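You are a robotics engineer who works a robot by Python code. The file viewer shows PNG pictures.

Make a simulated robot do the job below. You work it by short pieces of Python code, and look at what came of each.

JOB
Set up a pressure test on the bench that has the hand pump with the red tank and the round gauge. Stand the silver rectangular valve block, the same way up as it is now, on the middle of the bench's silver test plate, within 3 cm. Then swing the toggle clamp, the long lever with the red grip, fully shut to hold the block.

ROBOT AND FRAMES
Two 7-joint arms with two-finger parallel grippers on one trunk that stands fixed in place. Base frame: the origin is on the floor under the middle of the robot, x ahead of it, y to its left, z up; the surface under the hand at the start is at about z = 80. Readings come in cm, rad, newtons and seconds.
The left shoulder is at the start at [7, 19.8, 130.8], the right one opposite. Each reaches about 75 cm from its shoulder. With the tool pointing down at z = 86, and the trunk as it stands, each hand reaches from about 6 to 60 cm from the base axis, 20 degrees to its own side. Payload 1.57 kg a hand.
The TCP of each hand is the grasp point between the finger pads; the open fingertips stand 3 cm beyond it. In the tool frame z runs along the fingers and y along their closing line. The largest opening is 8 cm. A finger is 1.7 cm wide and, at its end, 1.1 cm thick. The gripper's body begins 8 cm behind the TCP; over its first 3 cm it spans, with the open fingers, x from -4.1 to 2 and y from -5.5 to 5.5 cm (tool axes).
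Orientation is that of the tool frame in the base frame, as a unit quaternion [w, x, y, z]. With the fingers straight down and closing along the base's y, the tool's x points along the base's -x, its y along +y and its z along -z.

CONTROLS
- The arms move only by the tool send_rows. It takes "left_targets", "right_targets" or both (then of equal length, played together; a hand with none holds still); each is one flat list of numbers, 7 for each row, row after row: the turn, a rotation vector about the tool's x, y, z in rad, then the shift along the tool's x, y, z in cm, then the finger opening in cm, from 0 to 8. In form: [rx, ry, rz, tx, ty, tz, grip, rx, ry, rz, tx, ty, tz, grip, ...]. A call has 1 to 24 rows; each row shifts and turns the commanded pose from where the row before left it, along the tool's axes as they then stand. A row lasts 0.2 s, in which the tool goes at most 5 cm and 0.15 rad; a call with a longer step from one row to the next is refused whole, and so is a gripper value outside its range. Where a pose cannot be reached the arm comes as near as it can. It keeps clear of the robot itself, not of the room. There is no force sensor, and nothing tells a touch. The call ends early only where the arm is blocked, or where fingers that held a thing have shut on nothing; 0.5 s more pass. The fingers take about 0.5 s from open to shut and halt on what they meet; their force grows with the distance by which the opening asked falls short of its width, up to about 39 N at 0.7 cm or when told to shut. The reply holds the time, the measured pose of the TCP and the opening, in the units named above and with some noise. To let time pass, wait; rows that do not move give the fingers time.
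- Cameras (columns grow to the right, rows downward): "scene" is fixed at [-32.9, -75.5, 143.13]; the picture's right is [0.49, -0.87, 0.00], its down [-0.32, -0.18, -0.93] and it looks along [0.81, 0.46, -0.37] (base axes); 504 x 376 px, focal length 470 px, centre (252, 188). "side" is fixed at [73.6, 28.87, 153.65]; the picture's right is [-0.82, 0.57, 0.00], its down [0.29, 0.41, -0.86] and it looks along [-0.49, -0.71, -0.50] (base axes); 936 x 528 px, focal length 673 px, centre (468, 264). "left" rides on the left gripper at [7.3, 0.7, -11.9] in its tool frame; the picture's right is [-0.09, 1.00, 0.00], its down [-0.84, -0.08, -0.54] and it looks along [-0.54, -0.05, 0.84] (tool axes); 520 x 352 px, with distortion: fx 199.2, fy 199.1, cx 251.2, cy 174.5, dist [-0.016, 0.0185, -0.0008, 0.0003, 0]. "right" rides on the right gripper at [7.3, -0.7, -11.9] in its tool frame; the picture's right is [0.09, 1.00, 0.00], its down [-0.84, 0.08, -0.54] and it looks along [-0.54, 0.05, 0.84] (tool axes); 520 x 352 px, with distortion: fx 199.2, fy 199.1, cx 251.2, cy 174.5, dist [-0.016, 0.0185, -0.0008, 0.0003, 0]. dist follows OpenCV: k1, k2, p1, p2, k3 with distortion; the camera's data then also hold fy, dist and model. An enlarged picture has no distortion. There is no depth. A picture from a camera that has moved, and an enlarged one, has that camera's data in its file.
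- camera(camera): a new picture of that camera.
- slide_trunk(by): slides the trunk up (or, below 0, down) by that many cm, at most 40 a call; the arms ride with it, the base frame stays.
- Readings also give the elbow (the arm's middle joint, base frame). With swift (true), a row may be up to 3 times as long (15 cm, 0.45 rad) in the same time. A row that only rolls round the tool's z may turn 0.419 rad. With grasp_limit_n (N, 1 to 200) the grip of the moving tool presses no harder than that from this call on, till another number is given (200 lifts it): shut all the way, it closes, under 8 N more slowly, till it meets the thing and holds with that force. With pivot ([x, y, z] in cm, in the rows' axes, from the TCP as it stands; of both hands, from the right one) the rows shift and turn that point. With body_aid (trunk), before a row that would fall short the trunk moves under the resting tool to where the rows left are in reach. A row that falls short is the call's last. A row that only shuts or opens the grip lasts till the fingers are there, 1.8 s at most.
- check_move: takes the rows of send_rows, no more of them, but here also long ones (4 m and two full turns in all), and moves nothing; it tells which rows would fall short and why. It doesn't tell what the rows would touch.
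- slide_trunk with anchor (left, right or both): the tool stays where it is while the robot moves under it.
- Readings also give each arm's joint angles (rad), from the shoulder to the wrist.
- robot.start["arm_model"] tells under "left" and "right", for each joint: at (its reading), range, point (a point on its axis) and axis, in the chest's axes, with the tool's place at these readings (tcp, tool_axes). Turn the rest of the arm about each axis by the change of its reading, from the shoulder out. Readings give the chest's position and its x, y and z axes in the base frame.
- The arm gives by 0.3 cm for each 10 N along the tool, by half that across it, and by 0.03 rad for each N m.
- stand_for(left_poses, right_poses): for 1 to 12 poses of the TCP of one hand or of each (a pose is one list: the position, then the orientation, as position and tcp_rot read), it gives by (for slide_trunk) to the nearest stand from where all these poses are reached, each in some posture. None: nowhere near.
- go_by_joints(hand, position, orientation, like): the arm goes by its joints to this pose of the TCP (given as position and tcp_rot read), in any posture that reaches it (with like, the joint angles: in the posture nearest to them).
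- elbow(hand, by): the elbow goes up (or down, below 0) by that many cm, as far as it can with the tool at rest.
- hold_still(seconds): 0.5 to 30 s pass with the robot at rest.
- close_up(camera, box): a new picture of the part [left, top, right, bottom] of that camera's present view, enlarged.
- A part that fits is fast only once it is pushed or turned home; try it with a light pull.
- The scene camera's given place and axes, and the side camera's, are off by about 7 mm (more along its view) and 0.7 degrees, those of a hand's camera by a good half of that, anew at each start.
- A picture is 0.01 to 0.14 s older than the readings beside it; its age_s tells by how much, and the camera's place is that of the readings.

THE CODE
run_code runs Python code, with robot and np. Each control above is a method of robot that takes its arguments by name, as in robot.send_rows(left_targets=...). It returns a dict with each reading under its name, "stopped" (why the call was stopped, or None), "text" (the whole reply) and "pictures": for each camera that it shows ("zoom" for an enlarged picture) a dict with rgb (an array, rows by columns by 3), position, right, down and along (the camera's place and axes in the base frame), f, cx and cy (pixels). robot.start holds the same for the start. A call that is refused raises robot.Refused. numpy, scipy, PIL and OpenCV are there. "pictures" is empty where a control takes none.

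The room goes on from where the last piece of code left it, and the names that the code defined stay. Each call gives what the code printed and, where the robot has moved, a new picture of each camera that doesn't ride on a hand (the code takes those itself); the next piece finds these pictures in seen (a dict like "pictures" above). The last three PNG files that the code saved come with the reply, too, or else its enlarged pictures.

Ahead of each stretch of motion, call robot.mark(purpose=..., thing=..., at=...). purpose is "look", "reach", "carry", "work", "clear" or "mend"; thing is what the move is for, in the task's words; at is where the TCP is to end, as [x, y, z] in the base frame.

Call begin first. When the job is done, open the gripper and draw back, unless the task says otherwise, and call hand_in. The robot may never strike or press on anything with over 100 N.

Request:
begin()

```text
The code runs in /workdir/runs/start0.
clock: 0.0
left_position: [38.98, -3.12, 124.57]
left_tcp_rot: [0.001, -0.002, 1.0, 0.0]
left_grip_width: 8.02
left_joint angles: [2.049, 0.312, -1.529, 1.801, 2.054, -1.644, 1.518]
left_elbow: [28.85, 24.84, 142.42]
right_position: [29.89, -45.08, 131.19]
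right_tcp_rot: [0.0, -0.001, 1.0, 0.0]
right_grip_width: 7.98
right_joint angles: [1.983, -0.206, 1.138, 1.881, 1.0, 1.894, 1.281]
right_elbow: [29.53, -17.11, 142.15]
trunk travel left (down, up): [-88.1, 5.9]
chest position: [0.27, -0.06, 130.74]
chest axes: [[1.0, 0.0004, -0.0025], [-0.0004, 1.0, 0.0009], [0.0025, -0.0009, 1.0]]
at 0 s; pictures: scene, side
```

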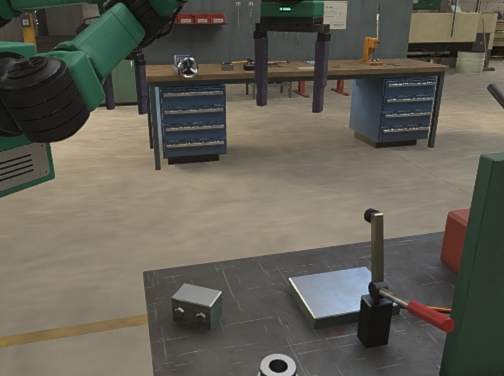

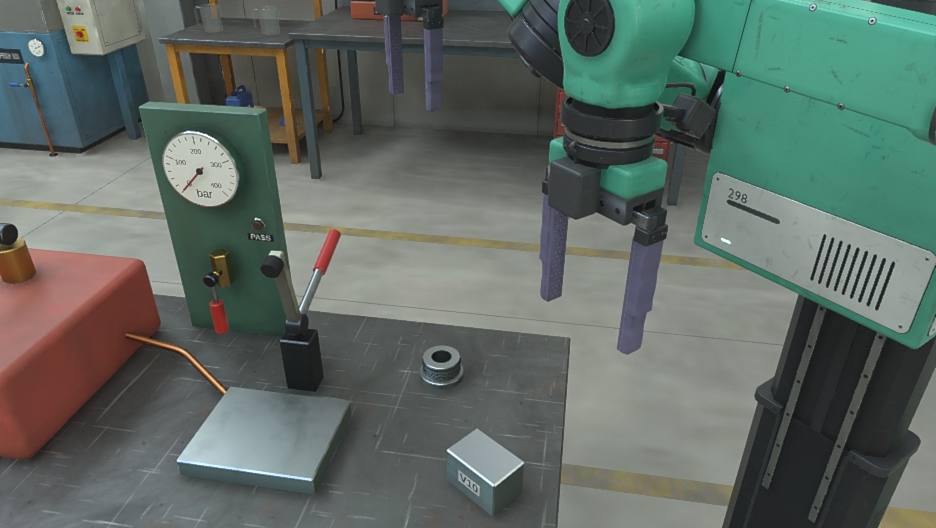

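```python
from PIL import Image
import json
print(robot.start.keys())
print(robot.start['arm_model'])
for k,p in robot.start['pictures'].items():
    print(k,{a:b for a,b in p.items() if a!='rgb'})
def save(p,name):
    Image.fromarray(np.asarray(p['rgb']).astype(np.uint8)).save(name)
z1=robot.close_up(camera='side',box=[160,200,400,420])['pictures']['zoom']
z2=robot.close_up(camera='scene',box=[280,190,480,370])['pictures']['zoom']
z3=robot.close_up(camera='side',box=[400,400,560,528])['pictures']['zoom']
save(z1,'z1.png');save(z2,'z2.png');save(z3,'z3.png')
for p in (z1,z2,z3): print(p['rgb'].shape,{a:b for a,b in p.items() if a!='rgb'})
```

```text
dict_keys(['stopped', 'text', 'clock', 'left_position', 'left_tcp_rot', 'left_grip_width', 'left_joint angles', 'left_elbow', 'right_position', 'right_tcp_rot', 'right_grip_width', 'right_joint angles', 'right_elbow', 'trunk travel left (down, up)', 'chest position', 'chest axes', 'pictures', 'arm_model'])
{'left': {'at': [2.04832, 0.31311, -1.52908, 1.80066, 2.05355, -1.6441, 1.51844], 'range': [[-1.15192, 2.96706], [-0.40143, 2.56563], [-2.56563, 2.56563], [0.03491, 2.51327], [-2.86234, 2.86234], [-2.00713, 2.00713], [-3.00197, 3.00197]], 'point': [[6.68, 13.47, 0.04], [6.68, 19.95, 0.03], [13.0, 22.26, 3.32], [28.47, 25.02, 11.5], [31.41, 16.16, 13.49], [38.21, -2.82, 14.98], [38.24, -2.83, 9.48]], 'axis': [[0.0, -1.0, 0.0009], [-0.4617, 0.0008, 0.887], [-0.8439, -0.3084, -0.439], [0.4727, -0.0405, -0.8803], [-0.0547, 0.9957, -0.0753], [-0.9984, -0.0554, -0.0063], [-0.0064, 0.0016, 1.0]], 'slides': [False, False, False, False, False, False, False], 'tcp': [38.34, -2.86, -6.02], 'tool_axes': [[-1.0, -0.0031, -0.0064], [-0.0031, 1.0, -0.0017], [0.0064, -0.0016, -1.0]]}, 'right': {'at': [1.98339, -0.20682, 1.13761, 1.88094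, 1.00042, 1.89281, 1.28037], 'range': [[-1.15192, 2.96706], [-0.40143, 2.56563], [-2.56563, 2.56563], [0.03491, 2.51327], [-2.86234, 2.86234], [-2.00713, 2.00713], [-3.00197, 3.00197]], 'point': [[6.68, -13.24, 0.06], [6.68, -19.72, 0.06], [13.39, -18.18, 3.02], [29.06, -17.05, 11.2], [28.94, -25.55, 15.53], [29.17, -44.8, 21.72], [29.19, -44.81, 16.22]], 'axis': [[0.0, -1.0, 0.0009], [0.4033, -0.0008, -0.9151], [0.8956, 0.2057, 0.3945], [0.4449, -0.4115, -0.7954], [-0.2721, -0.9083, 0.3177], [0.9584, -0.2854, 0.0048], [0.0043, -0.0026, -1.0]], 'slides': [False, False, False, False, False, False, False], 'tcp': [29.26, -44.85, 0.72], 'tool_axes': [[-1.0, -0.001, -0.0043], [-0.001, 1.0, -0.0026], [0.0043, -0.0026, -1.0]]}}
scene {'position': array([-32.9 , -75.5 , 143.13]), 'right': array([ 0.4937, -0.8696,  0.    ]), 'down': array([-0.3175, -0.1802, -0.931 ]), 'along': array([ 0.8096,  0.4596, -0.3651]), 'f': 469.5, 'cx': 252.0, 'cy': 188.0, 'age_s': 0.039}
right {'position': array([ 22.65, -46.  , 143.08]), 'right': array([-9.220e-02,  9.957e-01, -7.000e-04]), 'down': array([0.8369, 0.0779, 0.5418]), 'along': array([ 0.5396,  0.0493, -0.8405]), 'f': 199.2, 'cx': 251.2, 'cy': 174.5, 'fy': 199.1, 'dist': array([-0.016 ,  0.0185, -0.0008,  0.0003,  0.    ]), 'model': 'radial', 'age_s': 0.013}
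left {'position': array([ 31.52,  -2.49, 136.55]), 'right': array([ 0.0876,  0.9962, -0.0015]), 'down': array([ 0.8369, -0.0727,  0.5425]), 'along': array([ 0.5403, -0.0488, -0.8401]), 'f': 199.2, 'cx': 251.2, 'cy': 174.5, 'fy': 199.1, 'dist': array([-0.016 ,  0.0185, -0.0008,  0.0003,  0.    ]), 'model': 'radial', 'age_s': 0.05}
side {'position': array([ 73.6 ,  28.87, 153.65]), 'right': array([-0.8212,  0.5707,  0.    ]), 'down': array([ 0.287 ,  0.4129, -0.8644]), 'along': array([-0.4933, -0.7098, -0.5028]), 'f': 673.0, 'cx': 468.0, 'cy': 264.0, 'age_s': 0.06}
(528, 936, 3) {'position': array([ 73.6 ,  28.87, 153.65]), 'right': array([-0.8212,  0.5707,  0.    ]), 'down': array([ 0.287 ,  0.4129, -0.8644]), 'along': array([-0.4933, -0.7098, -0.5028]), 'f': 1615.3, 'cx': 919.2, 'cy': 153.6, 'age_s': 0.06}
(376, 504, 3) {'position': array([-32.9 , -75.5 , 143.13]), 'right': array([ 0.4937, -0.8696,  0.    ]), 'down': array([-0.3175, -0.1802, -0.931 ]), 'along': array([ 0.8096,  0.4596, -0.3651]), 'f': 980.6, 'cx': -15.4, 'cy': -4.2, 'age_s': 0.039}
(528, 936, 3) {'position': array([ 73.6 ,  28.87, 153.65]), 'right': array([-0.8212,  0.5707,  0.    ]), 'down': array([ 0.287 ,  0.4129, -0.8644]), 'along': array([-0.4933, -0.7098, -0.5028]), 'f': 2776.2, 'cx': 418.5, 'cy': -561.0, 'age_s': 0.06}
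at 0 s; pictures: z1.png, z2.png, z3.png
```

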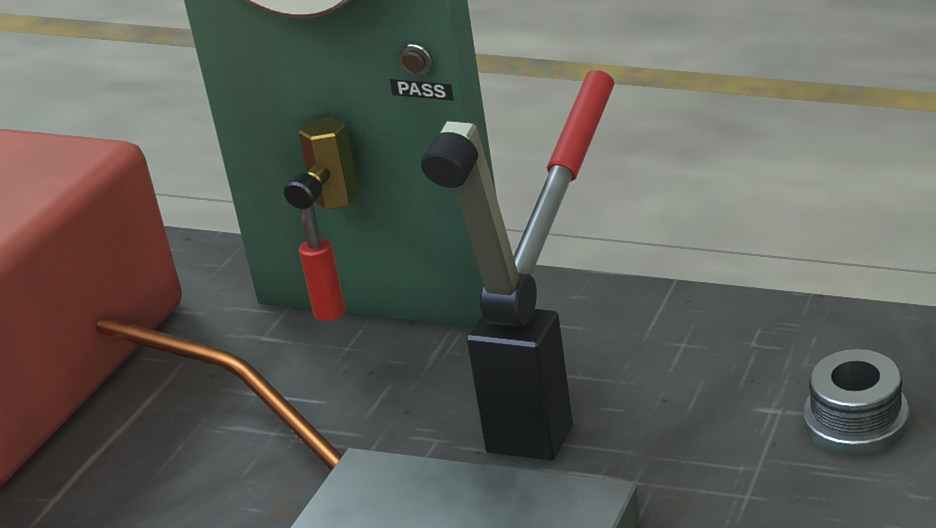

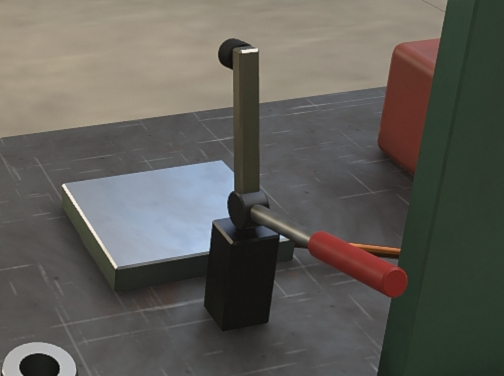

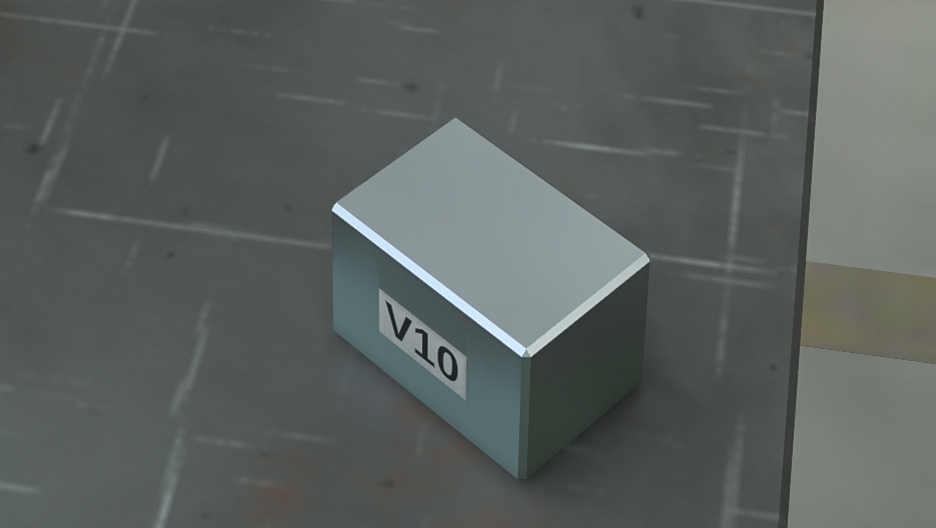

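```python
L0=robot.camera(camera='left')['pictures']['left']
R0=robot.camera(camera='right')['pictures']['right']
def up(p,name,s=2):
    im=Image.fromarray(np.asarray(p['rgb']).astype(np.uint8)); im.resize((im.width*s,im.height*s),Image.LANCZOS).save(name)
up(L0,'l0.png');up(R0,'r0.png')
z4=robot.close_up(camera='scene',box=[155,275,239,338])['pictures']['zoom']
up(z4,'z4.png')
print({a:b for a,b in z4.items() if a!='rgb'})
```

```text
{'position': array([-32.9 , -75.5 , 143.13]), 'right': array([ 0.4937, -0.8696,  0.    ]), 'down': array([-0.3175, -0.1802, -0.931 ]), 'along': array([ 0.8096,  0.4596, -0.3651]), 'f': 2801.8, 'cx': 580.3, 'cy': -519.2, 'age_s': 0.039}
at 0 s; pictures: l0.png, r0.png, z4.png
```

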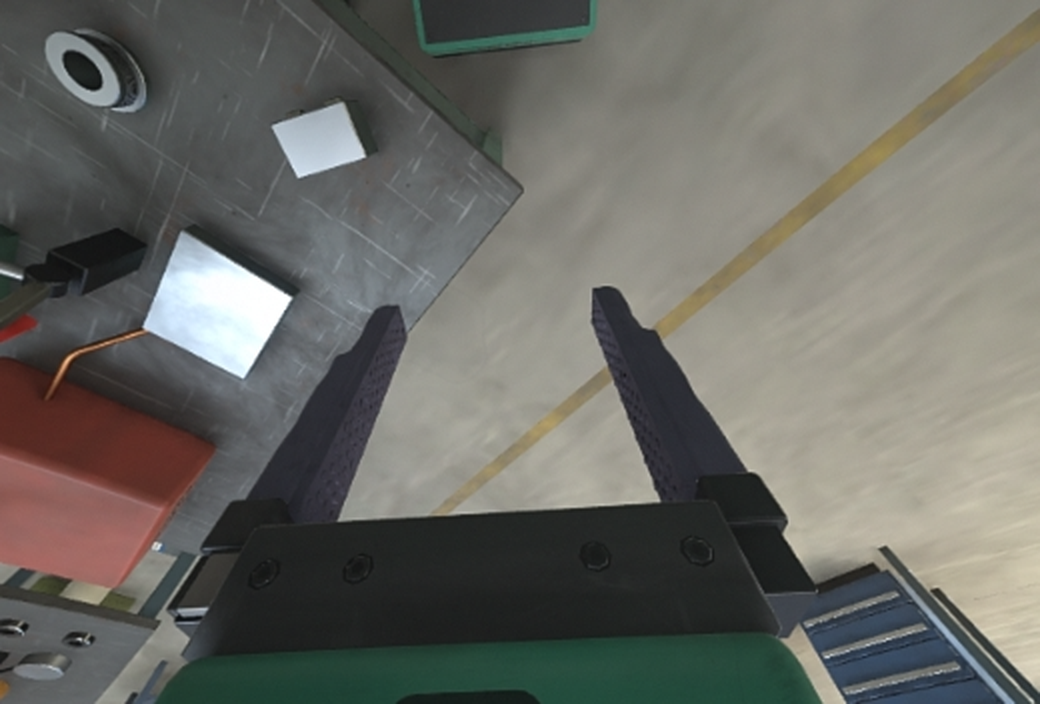

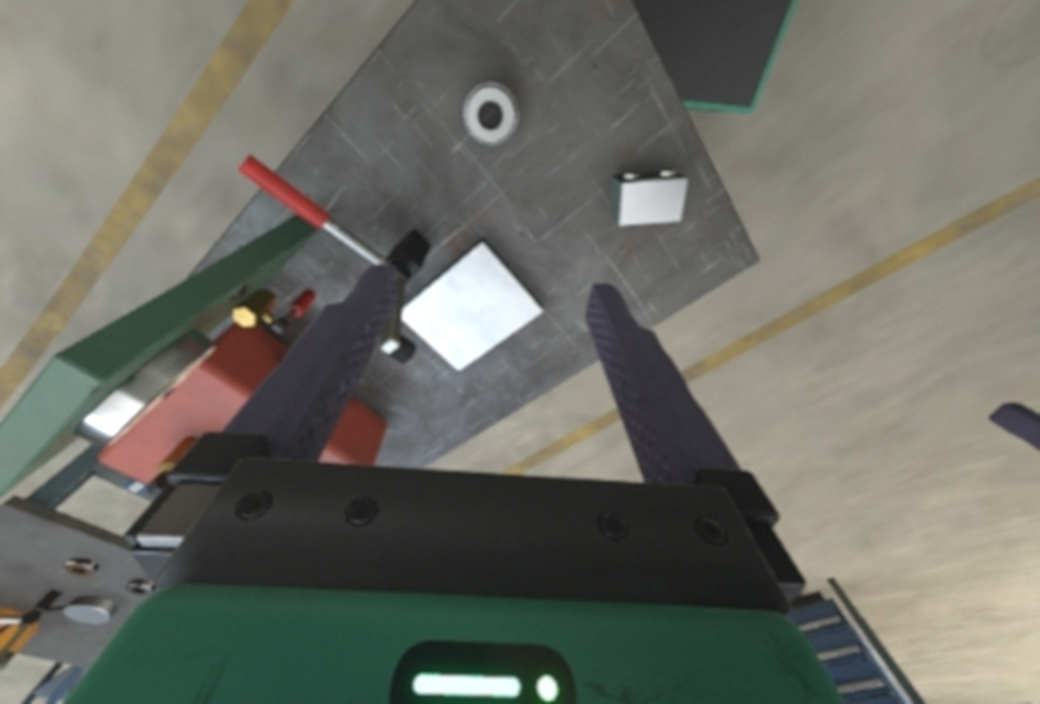

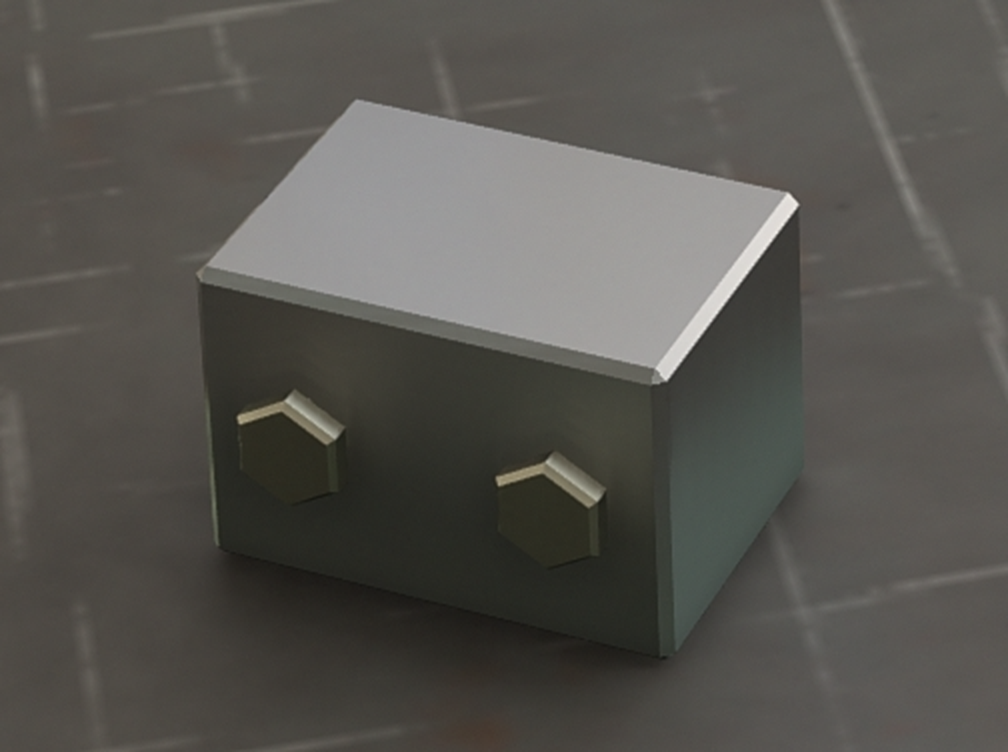

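```python
def cu(cam,box): return robot.close_up(camera=cam,box=box)['pictures']['zoom']
z5=cu('side',[165,375,365,505]); save(z5,'z5.png')
z6=cu('scene',[280,255,410,355]); up(z6,'z6.png')
z7=cu('left',[0,0,270,200]); up(z7,'z7.png')
for p in (z5,z6,z7): print(p['rgb'].shape,{a:b for a,b in p.items() if a!='rgb'})
```

```text
(528, 936, 3) {'position': array([ 73.6 ,  28.87, 153.65]), 'right': array([-0.8212,  0.5707,  0.    ]), 'down': array([ 0.287 ,  0.4129, -0.8644]), 'along': array([-0.4933, -0.7098, -0.5028]), 'f': 2733.5, 'cx': 1292.5, 'cy': -450.8, 'age_s': 0.06}
(376, 504, 3) {'position': array([-32.9 , -75.5 , 143.13]), 'right': array([ 0.4937, -0.8696,  0.    ]), 'down': array([-0.3175, -0.1802, -0.931 ]), 'along': array([ 0.8096,  0.4596, -0.3651]), 'f': 1765.1, 'cx': -97.7, 'cy': -251.9, 'age_s': 0.039}
(353, 520, 3) {'position': array([ 31.52,  -2.49, 136.55]), 'right': array([ 0.0876,  0.9962, -0.0015]), 'down': array([ 0.8369, -0.0727,  0.5425]), 'along': array([ 0.5403, -0.0488, -0.8401]), 'f': 351.5, 'cx': 460.9, 'cy': 307.7, 'age_s': 0.05}
at 0 s; pictures: z5.png, z6.png, z7.png
```

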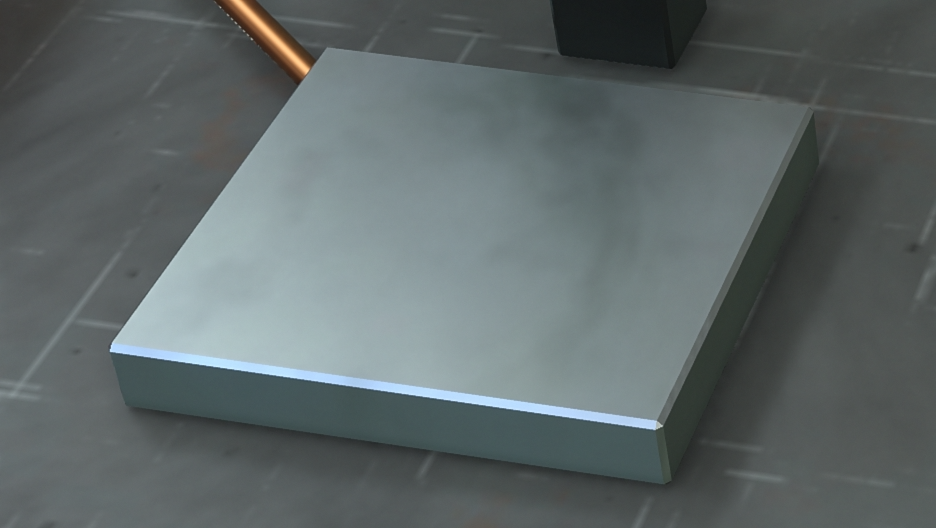

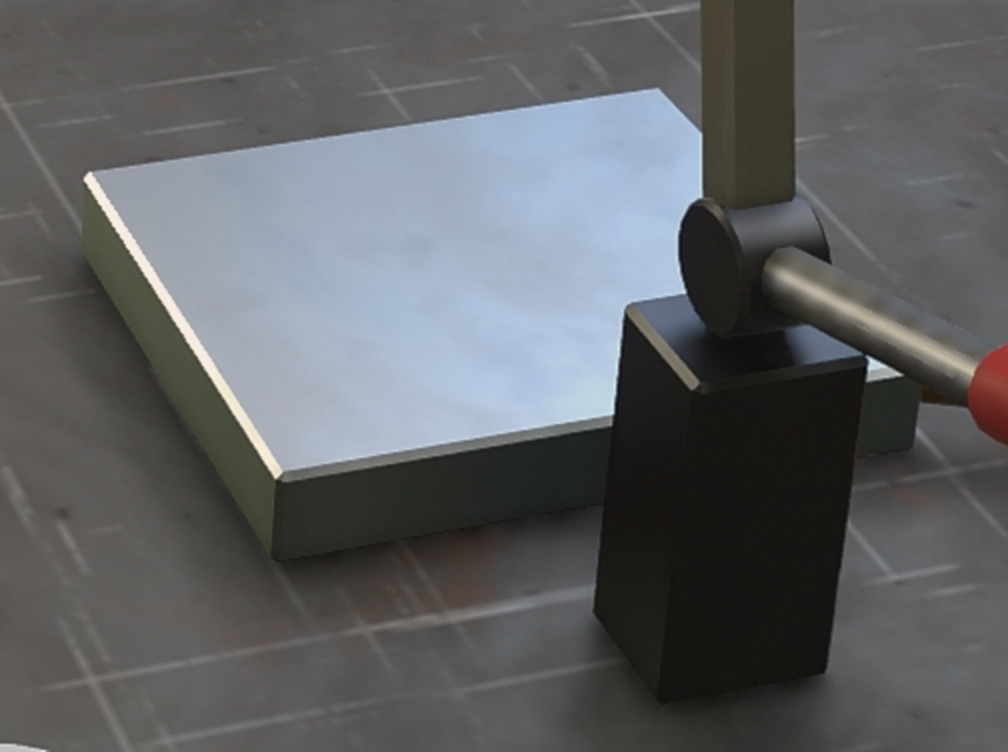

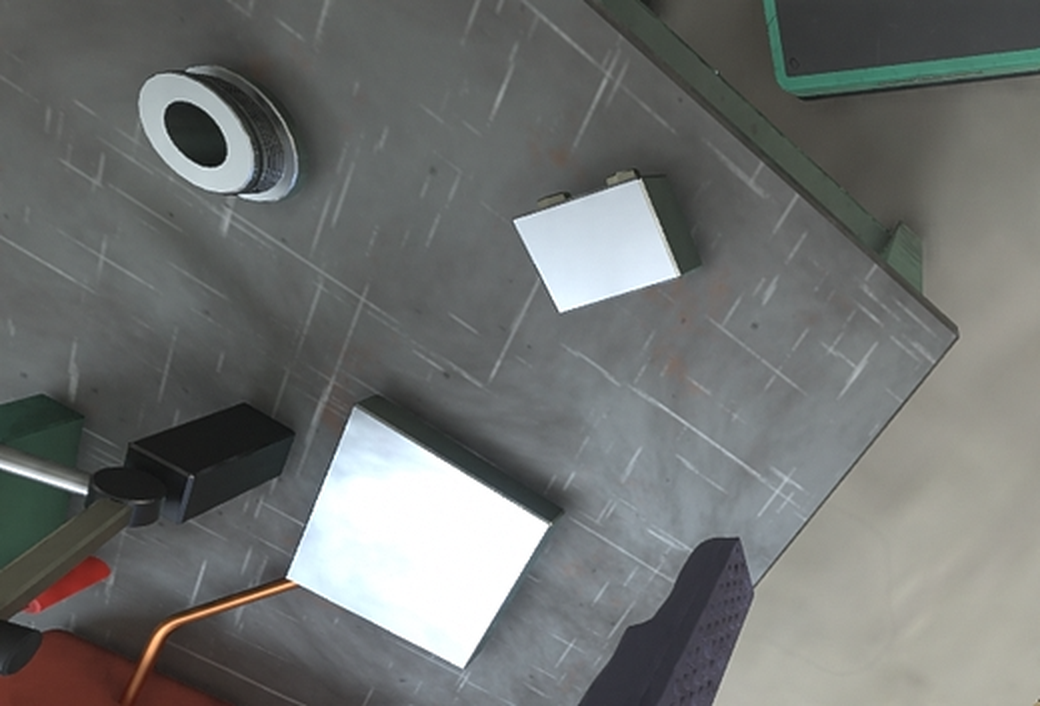

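```python
z8=cu('right',[110,60,290,195]); up(z8,'z8.png')
z9=cu('right',[220,30,390,145]); up(z9,'z9.png')
z10=cu('left',[120,35,210,100]); up(z10,'z10.png')
for p in (z8,z9,z10): print(p['rgb'].shape,{a:b for a,b in p.items() if a!='rgb'})
```

```text
(353, 520, 3) {'position': array([ 22.65, -46.  , 143.08]), 'right': array([-9.220e-02,  9.957e-01, -7.000e-04]), 'down': array([0.8369, 0.0779, 0.5418]), 'along': array([ 0.5396,  0.0493, -0.8405]), 'f': 519.0, 'cx': 394.0, 'cy': 299.1, 'age_s': 0.013}
(353, 520, 3) {'position': array([ 22.65, -46.  , 143.08]), 'right': array([-9.220e-02,  9.957e-01, -7.000e-04]), 'down': array([0.8369, 0.0779, 0.5418]), 'along': array([ 0.5396,  0.0493, -0.8405]), 'f': 607.5, 'cx': 95.5, 'cy': 442.4, 'age_s': 0.013}
(353, 520, 3) {'position': array([ 31.52,  -2.49, 136.55]), 'right': array([ 0.0876,  0.9962, -0.0015]), 'down': array([ 0.8369, -0.0727,  0.5425]), 'along': array([ 0.5403, -0.0488, -0.8401]), 'f': 1080.2, 'cx': 728.8, 'cy': 758.0, 'age_s': 0.05}
at 0 s; pictures: z8.png, z9.png, z10.png
```

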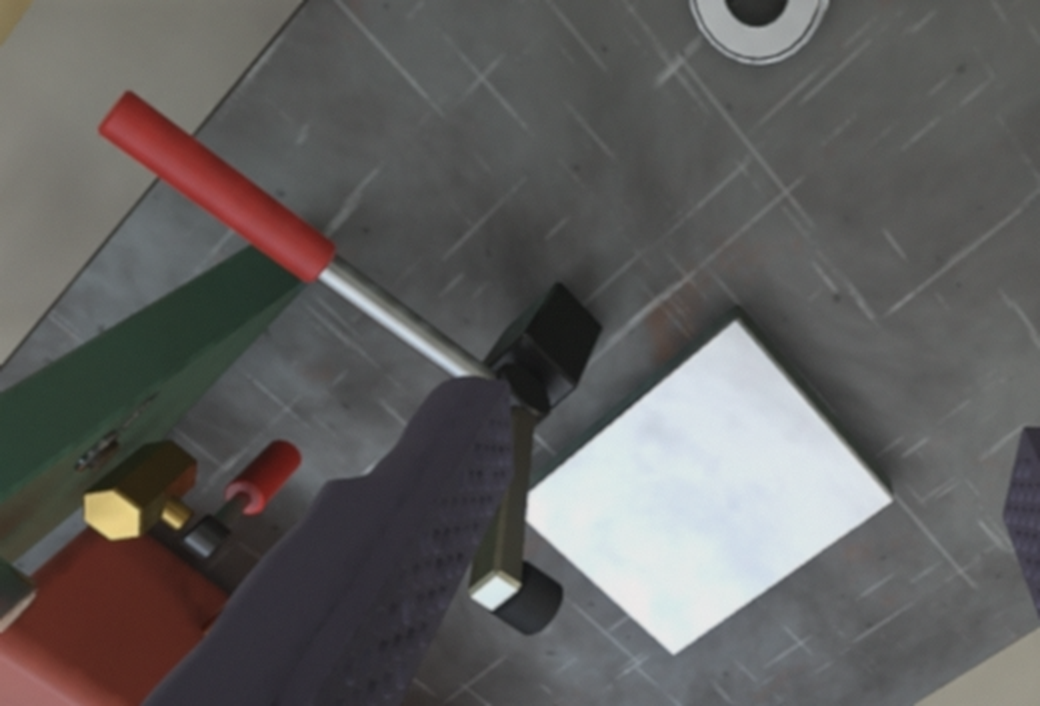

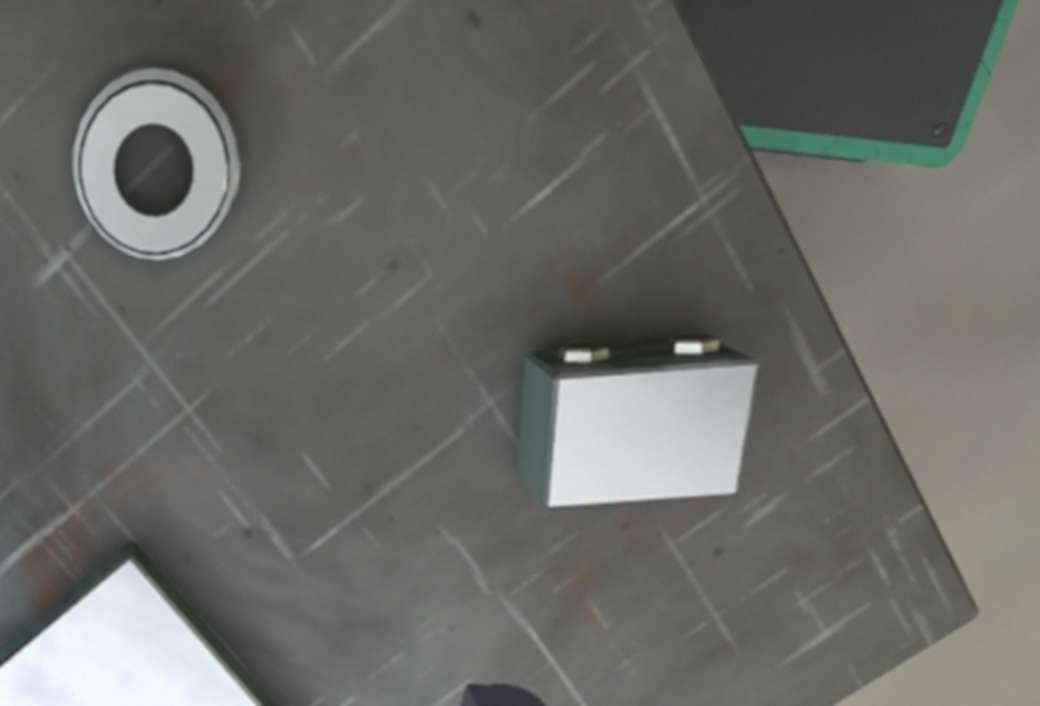

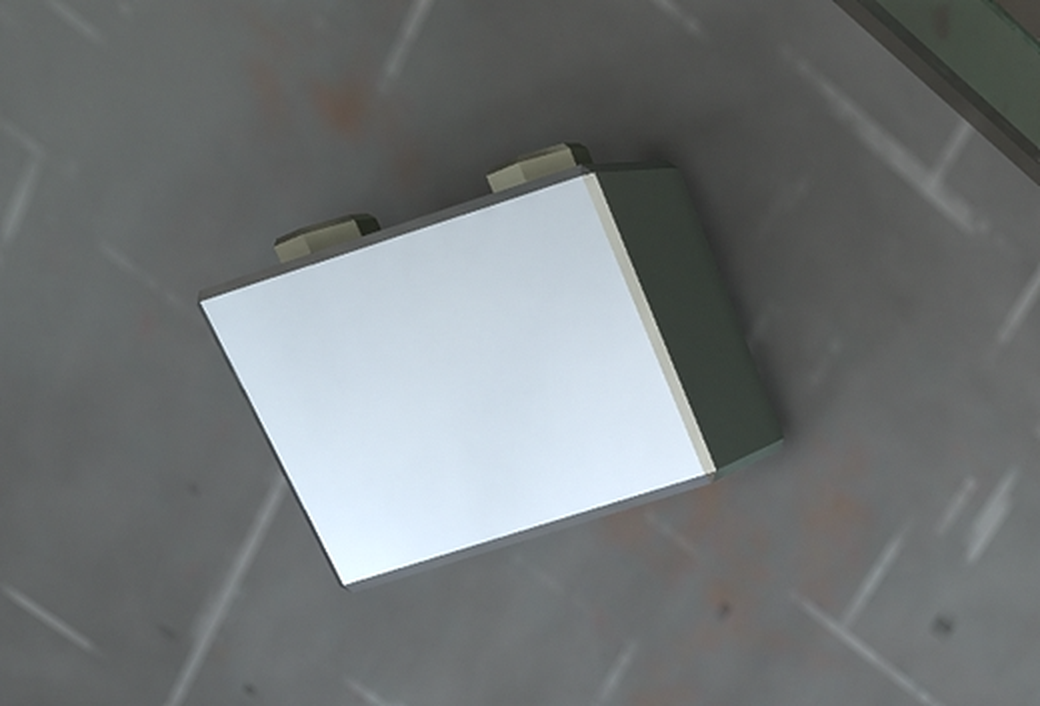

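```python
from scipy.optimize import least_squares
from scipy.spatial.transform import Rotation as Rot
S0=robot.start['pictures']
obs=[]
def add(cam,p,s,d,w=1.0):
    for k,uv in d.items(): obs.append((cam,p,k,np.array(uv,float)/s,w))
add('left',z10,2,dict(B1=(202,302),B2=(583,176),B3=(705,473),B4=(345,584),B2b=(675,165),B3b=(783,439),s1=(942,626),s2=(724,610),s3=(194,488)))
add('right',z9,2,dict(B1=(558,379),B2=(755,365),B3=(735,491),B4=(550,505),T=(977,612),s1=(718,551),s2=(626,524),R=(153,170),s4=(247,533),s5=(393,265)))
add('scene',z4,2,dict(B1=(655,368),B2=(206,266),B3=(357,99),B4=(788,193),B2b=(218,547),B4b=(804,468)))
add('side',z3,1,dict(B1=(455,118),B2=(645,253),B3=(526,348),B4=(337,203),B3b=(523,479),B4b=(334,331),B2b=(640,385),s4=(34,148),s5=(410,87)))
add('left',z7,2,dict(P1=(357,406),P2=(549,522),P3=(464,668),P4=(287,578),P1b=(378,395),P2b=(565,511),T=(957,337),H=(127,483),s4=(446,375),s5=(432,170),R=(195,133)))
add('right',z8,2,dict(P1=(737,320),P2=(891,499),P3=(674,654),tip=(115,112),gs=(320,262),A=(494,591)))
add('scene',z6,2,dict(P1=(283,472),P2=(92,172),P3=(658,88),P1b=(275,560),H=(708,267)))
add('side',z5,1,dict(P1=(808,105),P2=(657,421),P3=(114,343),P4=(327,48),P2b=(668,484)))
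add('scene',z2,1,dict(tip=(394,282),gs=(318,245),A=(246,48)))
add('side',z1,1,dict(tip=(599,79),gs=(563,168),A=(459,126),H=(527,298),R=(855,375)))
cams=['scene','side','left','right']
def ray(p,uv):
    d=p['along']+p['right']*(uv[0]-p['cx'])/p['f']+p['down']*(uv[1]-p['cy'])/p['f']
    return np.array(p['position'],float),d/np.linalg.norm(d)
def tri(rs):
    A=np.zeros((3,3));b=np.zeros(3)
    for o,d in rs:
        M=np.eye(3)-np.outer(d,d);A+=M;b+=M@o
    return np.linalg.solve(A,b)
def corr(p,c):
    M=np.array([p['right'],p['down'],p['along']]).T
    M2=M@Rot.from_rotvec(c[3:]).as_matrix()
    q=dict(p);q['position']=np.array(p['position'])+M@c[:3];q['right'],q['down'],q['along']=M2.T
    return q
def proj(p,X):
    v=np.asarray(X)-p['position'];z=v@p['along']
    return np.stack([p['cx']+p['f']*(v@p['right'])/z,p['cy']+p['f']*(v@p['down'])/z],-1)
def BA():
    names=sorted({o[2] for o in obs})
    X0=np.array([tri([ray(o[1],o[3]) for o in obs if o[2]==n]) for n in names])
    def res(x):
        C=x[:24].reshape(4,6);X=x[24:].reshape(-1,3);r=[]
        for cam,p,k,uv,w in obs:
            q=corr(p,C[cams.index(cam)]);Xk=X[names.index(k)]
            z=(Xk-q['position'])@q['along']
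            r+=list((proj(q,Xk)-uv)/p['f']*z/0.08*w)
        for i in range(4):
            s=1 if i<2 else 0.55
            r+=list(C[i,:3]/(np.array([.4,.4,.7])*s))+list(C[i,3:]/(0.008*s))
        return np.array(r)
    sol=least_squares(res,np.r_[np.zeros(24),X0.ravel()],loss='soft_l1',f_scale=2)
    C=sol.x[:24].reshape(4,6);X=dict(zip(names,sol.x[24:].reshape(-1,3)))
    r=res(sol.x)
    for i,o in enumerate(obs):
        if np.linalg.norm(r[2*i:2*i+2])>1.5: print(o[0],o[2],r[2*i:2*i+2].round(1))
    return dict(zip(cams,C)),X
np.set_printoptions(precision=3,suppress=True)
C,X=BA()
for k,v in C.items():print(k,v)
for k,v in X.items():print(k,v.round(2))
for a,b in [('B1','B2'),('B2','B3'),('B4','B3'),('B1','B4'),('P1','P2'),('P2','P3'),('P4','P3'),('P1','P4'),('tip','gs')]:
    d=X[b]-X[a];print(a,b,np.linalg.norm(d).round(2),np.degrees(np.arctan2(d[1],d[0])).round(1),np.degrees(np.arcsin(d[2]/np.linalg.norm(d))).round(1))
```

```text
left P2 [-0.5  1.9]
side P1 [0.2 1.6]
scene [-0.08   0.259  0.06  -0.004 -0.003 -0.005]
side [-0.285  0.043  0.469  0.001  0.006 -0.001]
left [ 0.022 -0.297 -0.127  0.002 -0.001  0.002]
right [ 0.001  0.377 -0.183 -0.004  0.002 -0.001]
A [ 47.64 -56.14 106.38]
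B1 [ 31.91 -28.53  85.54]
B2 [ 30.47 -20.02  85.55]
B2b [ 30.38 -19.91  79.56]
B3 [ 35.96 -19.07  85.56]
B3b [ 35.98 -18.96  79.68]
B4 [ 37.41 -27.55  85.55]
B4b [ 37.55 -27.65  79.56]
H [ 44.5  -57.61  91.74]
P1 [ 42.9  -47.13  82.52]
P1b [ 42.81 -47.18  79.69]
P2 [ 53.87 -36.16  82.46]
P2b [ 53.95 -35.95  79.7 ]
P3 [ 67.82 -49.97  82.5 ]
P4 [ 56.83 -61.02  82.59]
R [ 25.63 -47.31  83.59]
T [42.55 -0.79 79.47]
gs [ 37.75 -66.03  95.24]
s1 [ 40.44 -16.13  79.62]
s2 [ 39.55 -21.4   79.59]
s3 [ 29.74   7.53 154.85]
s4 [ 41.84 -41.16  79.56]
s5 [ 28.61 -35.86  79.58]
tip [ 31.76 -72.24  97.95]
B1 B2 8.64 99.6 0.1
B2 B3 5.57 9.7 0.1
B4 B3 8.6 99.7 0.1
B1 B4 5.59 10.1 0.1
P1 P2 15.51 45.0 -0.3
P2 P3 19.63 -44.7 0.1
P4 P3 15.59 45.2 -0.3
P1 P4 19.67 -44.9 0.2
tip gs 9.05 46.0 -17.4
at 0 s; pictures: none, as the robot has not moved
```

```python
obs=[o for o in obs if o[2]!='s3']
def cz(p,cam): return corr(p,C[cam])
def onplane(p,uv,pt,n):
    o,d=ray(p,uv);return o+d*((np.asarray(pt)-o)@n)/(d@n)
Bc=np.mean([X[k] for k in ('B1','B2','B3','B4')],0);Pc=np.mean([X[k] for k in ('P1','P2','P3','P4')],0)
hd=lambda a:np.array([np.cos(np.radians(a)),np.sin(np.radians(a)),0])
Z=np.array([0,0,1.])
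bs=hd(9.75);bl=hd(-80.25)
print(Bc,Pc)
q=cz(z4,'scene')
for off in (3.45,3.6):
  for uv in [(238,424),(286,412),(329,447),(329,492),(293,504),(240,470),(497,486),(546,473),(589,510),(589,555),(550,567),(499,533)]:
    P=onplane(q,np.array(uv)/2,Bc-bs*off,bs);print(off,uv,round((P-Bc)@bl,2),round(P[2]-79.57,2))
q=cz(z10,'left')
for uv in [(275,244),(356,219),(487,176),(567,144)]:
    P=onplane(q,np.array(uv)/2,[0,0,83.3],Z);print('left',round((P-Bc)@bl,2),round((P-Bc)@bs,2))
# panel
U=hd(45);V=hd(-45)
q=cz(z1,'side')
for uv in [(259,303),(478,326),(487,452),(553,459),(573,427)]:
    P=onplane(q,uv,[0,0,79.57],Z);print('side',P,((P-Pc)@U).round(2),((P-Pc)@V).round(2))
q=cz(z7,'left')
for uv in [(43,394),(83,415),(245,403),(294,431)]:
    P=onplane(q,np.array(uv)/2,[0,0,79.57],Z);print('left',P,((P-Pc)@U).round(2),((P-Pc)@V).round(2))
for k in ('H','A','gs','tip','R'):print(k,((X[k]-Pc)@U).round(2),((X[k]-Pc)@V).round(2),X[k][2].round(2))
def Rtool(h,t):
    t=np.radians(t);z=np.sin(t)*hd(h)-np.cos(t)*Z;y=hd(h+90);return np.array([np.cross(y,z),y,z]).T
def quat(R): q=Rot.from_matrix(R).as_quat();return [float(q[3]),*map(float,q[:3])]
for t in (0,10,15,20,25,30):
    print(t,robot.stand_for(right_poses=[[*Bc[:2],84,*quat(Rtool(-80.25,t))],[*Pc[:2],87,*quat(Rtool(-45,t))]])['text'])
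f1=cu('side',[500,130,700,370]);save(f1,'f1.png')
f2=cu('side',[340,0,500,120]);save(f2,'f2.png')
f3=cu('scene',[220,0,370,120]);up(f3,'f3.png')
```

```text
[ 33.94  -23.794  85.552] [ 55.354 -48.568  82.517]
3.45 (238, 424) -3.5 3.3
3.45 (286, 412) -2.52 3.8
3.45 (329, 447) -1.72 3.28
3.45 (329, 492) -1.77 2.32
3.45 (293, 504) -2.5 1.88
3.45 (240, 470) -3.52 2.33
3.45 (497, 486) 1.53 3.31
3.45 (546, 473) 2.48 3.83
3.45 (589, 510) 3.27 3.27
3.45 (589, 555) 3.24 2.32
3.45 (550, 567) 2.48 1.87
3.45 (499, 533) 1.52 2.33
3.6 (238, 424) -3.41 3.43
3.6 (286, 412) -2.44 3.93
3.6 (329, 447) -1.63 3.41
3.6 (329, 492) -1.68 2.45
3.6 (293, 504) -2.42 2.0
3.6 (240, 470) -3.43 2.46
3.6 (497, 486) 1.61 3.43
3.6 (546, 473) 2.56 3.95
3.6 (589, 510) 3.35 3.39
3.6 (589, 555) 3.31 2.45
3.6 (550, 567) 2.56 2.0
3.6 (499, 533) 1.6 2.46
left 3.35 -3.51
left 1.45 -3.48
left -1.6 -3.46
left -3.49 -3.54
side [ 56.277 -85.934  79.57 ] -25.77 27.07
side [ 43.366 -73.268  79.57 ] -25.94 8.99
side [ 48.422 -58.98   79.57 ] -12.26 2.46
side [ 44.991 -55.708  79.57 ] -12.38 -2.28
side [ 42.437 -58.054  79.57 ] -15.84 -2.43
left [ 40.372 -74.028  79.57 ] -28.6 7.41
left [ 42.246 -72.073  79.57 ] -25.89 7.35
left [ 42.507 -58.331  79.57 ] -15.99 -2.18
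left [ 45.051 -55.705  79.57 ] -12.33 -2.24
H -14.07 -1.28 91.74
A -10.81 -0.1 106.38
gs -24.79 -0.1 95.24
tip -33.42 0.05 97.95
R -20.13 -21.91 83.59
0 by: None
10 by: None
15 by: -20.0
20 by: -20.0
25 by: -20.0
30 by: -20.0
at 0 s; pictures: scene, side, f1.png, f2.png, f3.png
```

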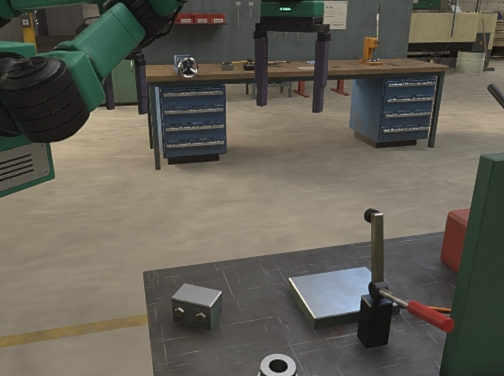

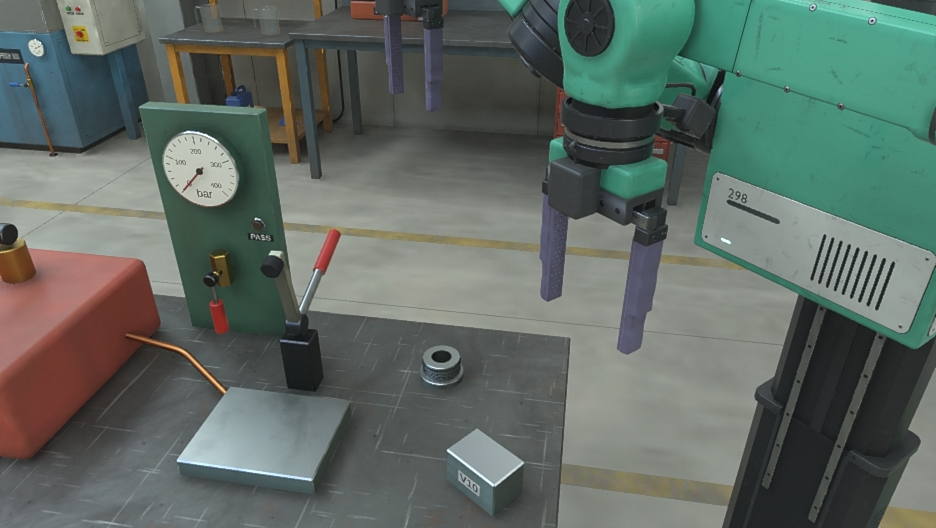

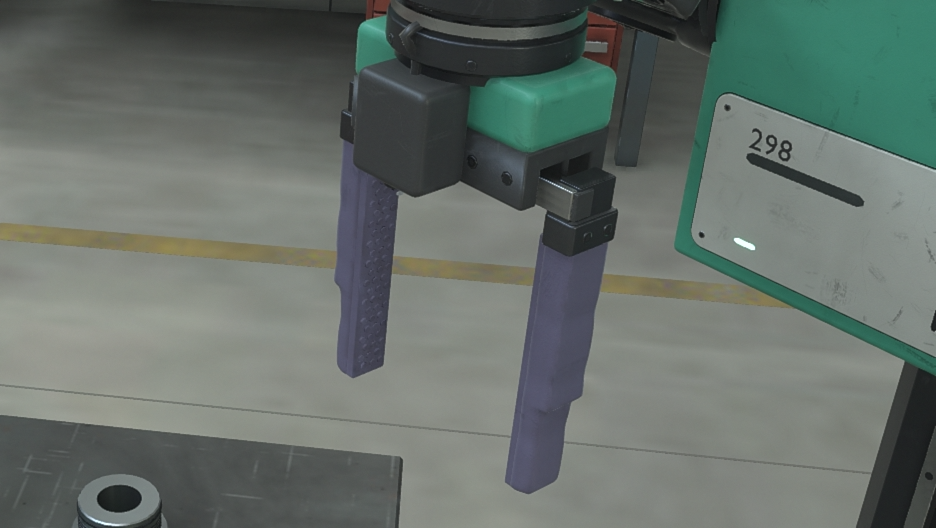

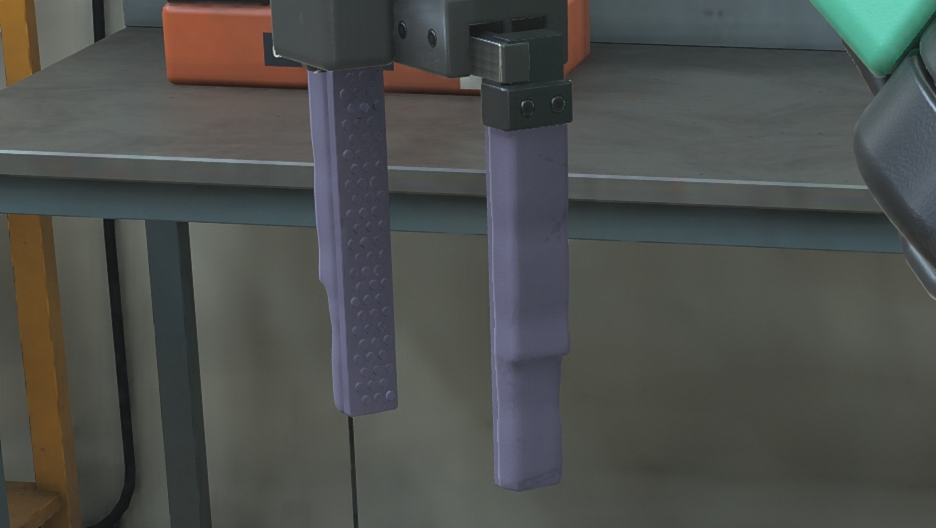

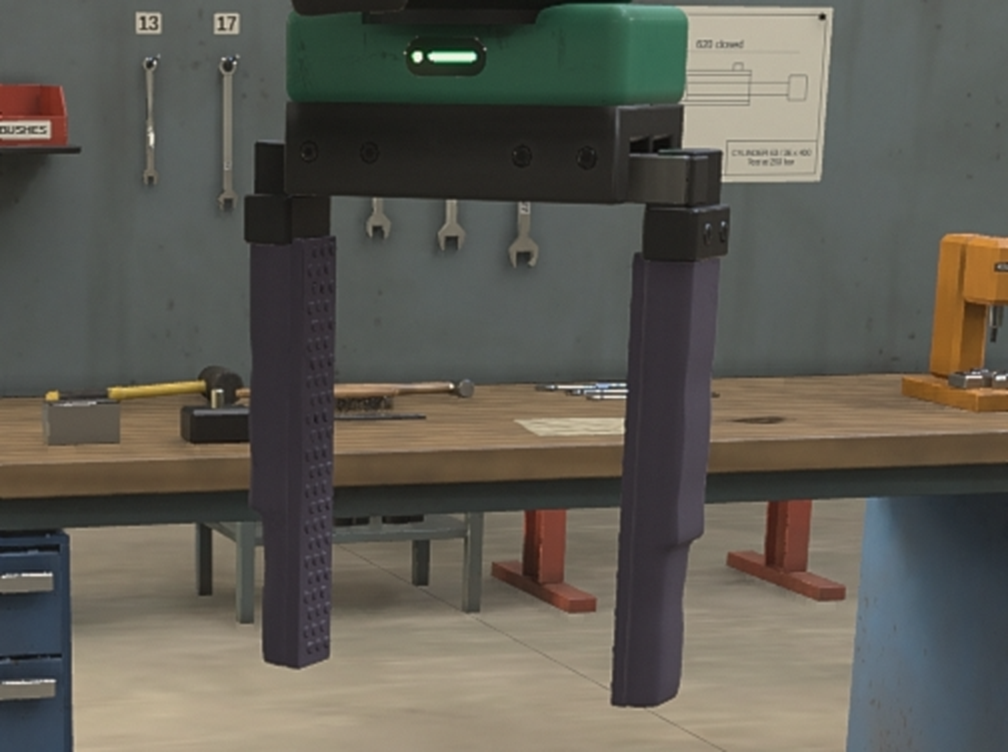

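```python
from scipy.spatial.transform import Slerp
AM=robot.start['arm_model']['right']
def fk(qj,M=AM):
    T=np.eye(4);pts=[]
    for i in range(7):
        p=np.array(M['point'][i]);a=np.array(M['axis'][i]);a/=np.linalg.norm(a)
        pts.append(T[:3,:3]@p+T[:3,3])
        R=Rot.from_rotvec(a*(qj[i]-M['at'][i])).as_matrix()
        A=np.eye(4);A[:3,:3]=R;A[:3,3]=p-R@p;T=T@A
    return T[:3,:3]@np.array(M['tcp'])+T[:3,3],T[:3,:3]@np.array(M['tool_axes']).T,np.array(pts)
def pose(r,h='right'):
    w,x,y,z=r[h+'_tcp_rot'];return np.array(r[h+'_position'],float),Rot.from_quat([x,y,z,w]).as_matrix()
def rows_from(p,R,path):
    out=[]
    for p2,R2,g in path:
        out+=[*map(float,Rot.from_matrix(R.T@R2).as_rotvec()),*map(float,R.T@(p2-p)),float(g)]
        p,R=p2,R2
    return out
rng=np.array(AM['range'])
def ik(p,R,q0,chest):
    def res(qj):
        a,b,_=fk(qj)
        m=(qj-rng.mean(1))/(np.diff(rng)[:,0]/2)
        return np.r_[(a+chest-p),30*Rot.from_matrix(b@R.T).as_rotvec(),0.3*(qj-q0),0.1*m**3]
    s=least_squares(res,np.clip(q0,rng[:,0]+1e-3,rng[:,1]-1e-3),bounds=(rng[:,0],rng[:,1]))
    return s.x,np.linalg.norm(s.fun[:6])
Piv=Pc+U*(-14.1)+V*(-0.05);Piv[2]=91.8
def Hpose(th,r=16.5,sgn=1,tilt=0,back=0.0):
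    th=np.radians(th);e=-np.cos(th)*U+np.sin(th)*Z;tg=np.sin(th)*U+np.cos(th)*Z
    z=np.cos(np.radians(tilt))*V-np.sin(np.radians(tilt))*tg;x=sgn*e
    return Piv+r*e-back*z,np.array([x,np.cross(z,x),z]).T
p0,R0_=pose(robot.start)
for D in (15,20):
  for t in (20,25):
    chest=np.array([0.27,-0.06,130.74-D])
    qj=np.array(robot.start['right_joint angles'])
    way=[(p0-D*Z,R0_),(np.r_[Bc[:2],95],Rtool(-80.25,t)),(np.r_[Bc[:2],84],Rtool(-80.25,t)),(np.r_[Pc[:2],91],Rtool(-45,t)),(np.r_[Pc[:2],87],Rtool(-45,t))]
    print('D',D,'t',t)
    for (a,Ra),(b,Rb) in zip(way,way[1:]):
        sl=Slerp([0,1],Rot.from_matrix([Ra,Rb]))
        for s in np.linspace(0,1,9)[1:]: qj,e=ik(a+(b-a)*s,sl(s).as_matrix(),qj,chest)
        print(qj.round(2),round(e,2),(fk(qj)[2][3]+chest).round(1),(fk(qj)[2][5]+chest).round(1))
    print(robot.check_move(right_targets=rows_from(p0,R0_,[(a+D*Z,b,8) for a,b in way[1:]]))['text'])
```

```text
D 15 t 20
[ 0.48 -0.4   0.66  2.46  2.17  2.01  3.  ] 15.02 [ 19.9 -11.6  95.9] [ 33.  -29.5 115.6]
[ 0.38 -0.4   0.89  2.35  2.45  2.01  3.  ] 16.72 [ 17.5 -12.   94.3] [ 32.2 -33.3 108.7]
[1.1  0.02 1.13 1.22 2.28 1.45 2.87] 0.0 [ 29.7 -22.8 105.6] [ 50.3 -43.5 110.7]
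[ 1.14 -0.03  1.33  1.19  2.16  1.28  2.81] 0.0 [ 30.1 -21.8 106.1] [ 50.3 -43.5 106.7]
right hand would fall short: row 1, 2, 3 (row 1: the arm would meet the robot's body; short by 20.2 cm and 0.942 rad; another posture of the arm reaches the last pose; with body_aid the robot looks for a place from which the rows are in reach)
D 15 t 25
[ 0.43 -0.4   0.56  2.51  2.12  2.01  3.  ] 14.84 [ 19.  -11.4  95.4] [ 32.5 -27.5 116.4]
[ 0.32 -0.4   0.81  2.43  2.43  2.01  3.  ] 17.55 [ 16.4 -11.9  93.9] [ 31.5 -31.6 110. ]
[ 1.01 -0.03  1.07  1.34  2.37  1.41  2.86] 0.0 [ 28.9 -21.6 103.7] [ 49.1 -42.3 110. ]
[ 1.06 -0.09  1.27  1.3   2.27  1.24  2.79] 0.0 [ 29.3 -20.3 104.4] [ 49.1 -42.3 106. ]
right hand would fall short: row 1, 2, 3 (row 1: joint 2, 6 at its end (1 is at the shoulder); short by 22.3 cm and 1.065 rad; another posture of the arm reaches the last pose; with body_aid the robot looks for a place from which the rows are in reach)
D 20 t 20
[ 0.56 -0.4   0.55  2.48  2.01  2.01  3.  ] 14.8 [ 21.5 -11.4  92.1] [ 33.3 -27.8 113.9]
[ 0.42 -0.4   0.8   2.41  2.34  2.01  3.  ] 15.71 [ 18.4 -11.9  89.9] [ 32.5 -31.7 106.8]
[1.18 0.03 1.07 1.26 2.23 1.55 2.85] 0.0 [ 30.5 -22.9 102.6] [ 50.3 -43.5 110.7]
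[ 1.22 -0.04  1.27  1.26  2.12  1.39  2.8 ] 0.0 [ 30.8 -21.4 103. ] [ 50.3 -43.5 106.7]
right hand would fall short: row 1, 2, 3 (row 1: joint 2, 6 at its end (1 is at the shoulder); short by 19.7 cm and 1.047 rad; another posture of the arm reaches the last pose; with body_aid the robot looks for a place from which the rows are in reach)
D 20 t 25
[ 0.52 -0.4   0.44  2.51  1.94  2.01  3.  ] 14.17 [ 20.8 -11.1  91.7] [ 33.1 -25.7 114.5]
[ 0.35 -0.4   0.7   2.49  2.31  2.01  3.  ] 16.12 [ 17.2 -11.7  89.3] [ 31.7 -29.7 107.9]
[ 1.1  -0.02  1.03  1.37  2.31  1.51  2.84] 0.0 [ 29.9 -21.7 100.7] [ 49.1 -42.3 110. ]
[ 1.14 -0.1   1.22  1.37  2.22  1.35  2.78] 0.0 [ 30.2 -20.  101.2] [ 49.1 -42.3 106. ]
right hand would fall short: row 1, 2, 3 (row 1: joint 2, 6 at its end (1 is at the shoulder); short by 19.8 cm and 1.047 rad; another posture of the arm reaches the last pose; with body_aid the robot looks for a place from which the rows are in reach)
at 0 s; pictures: scene, side
```

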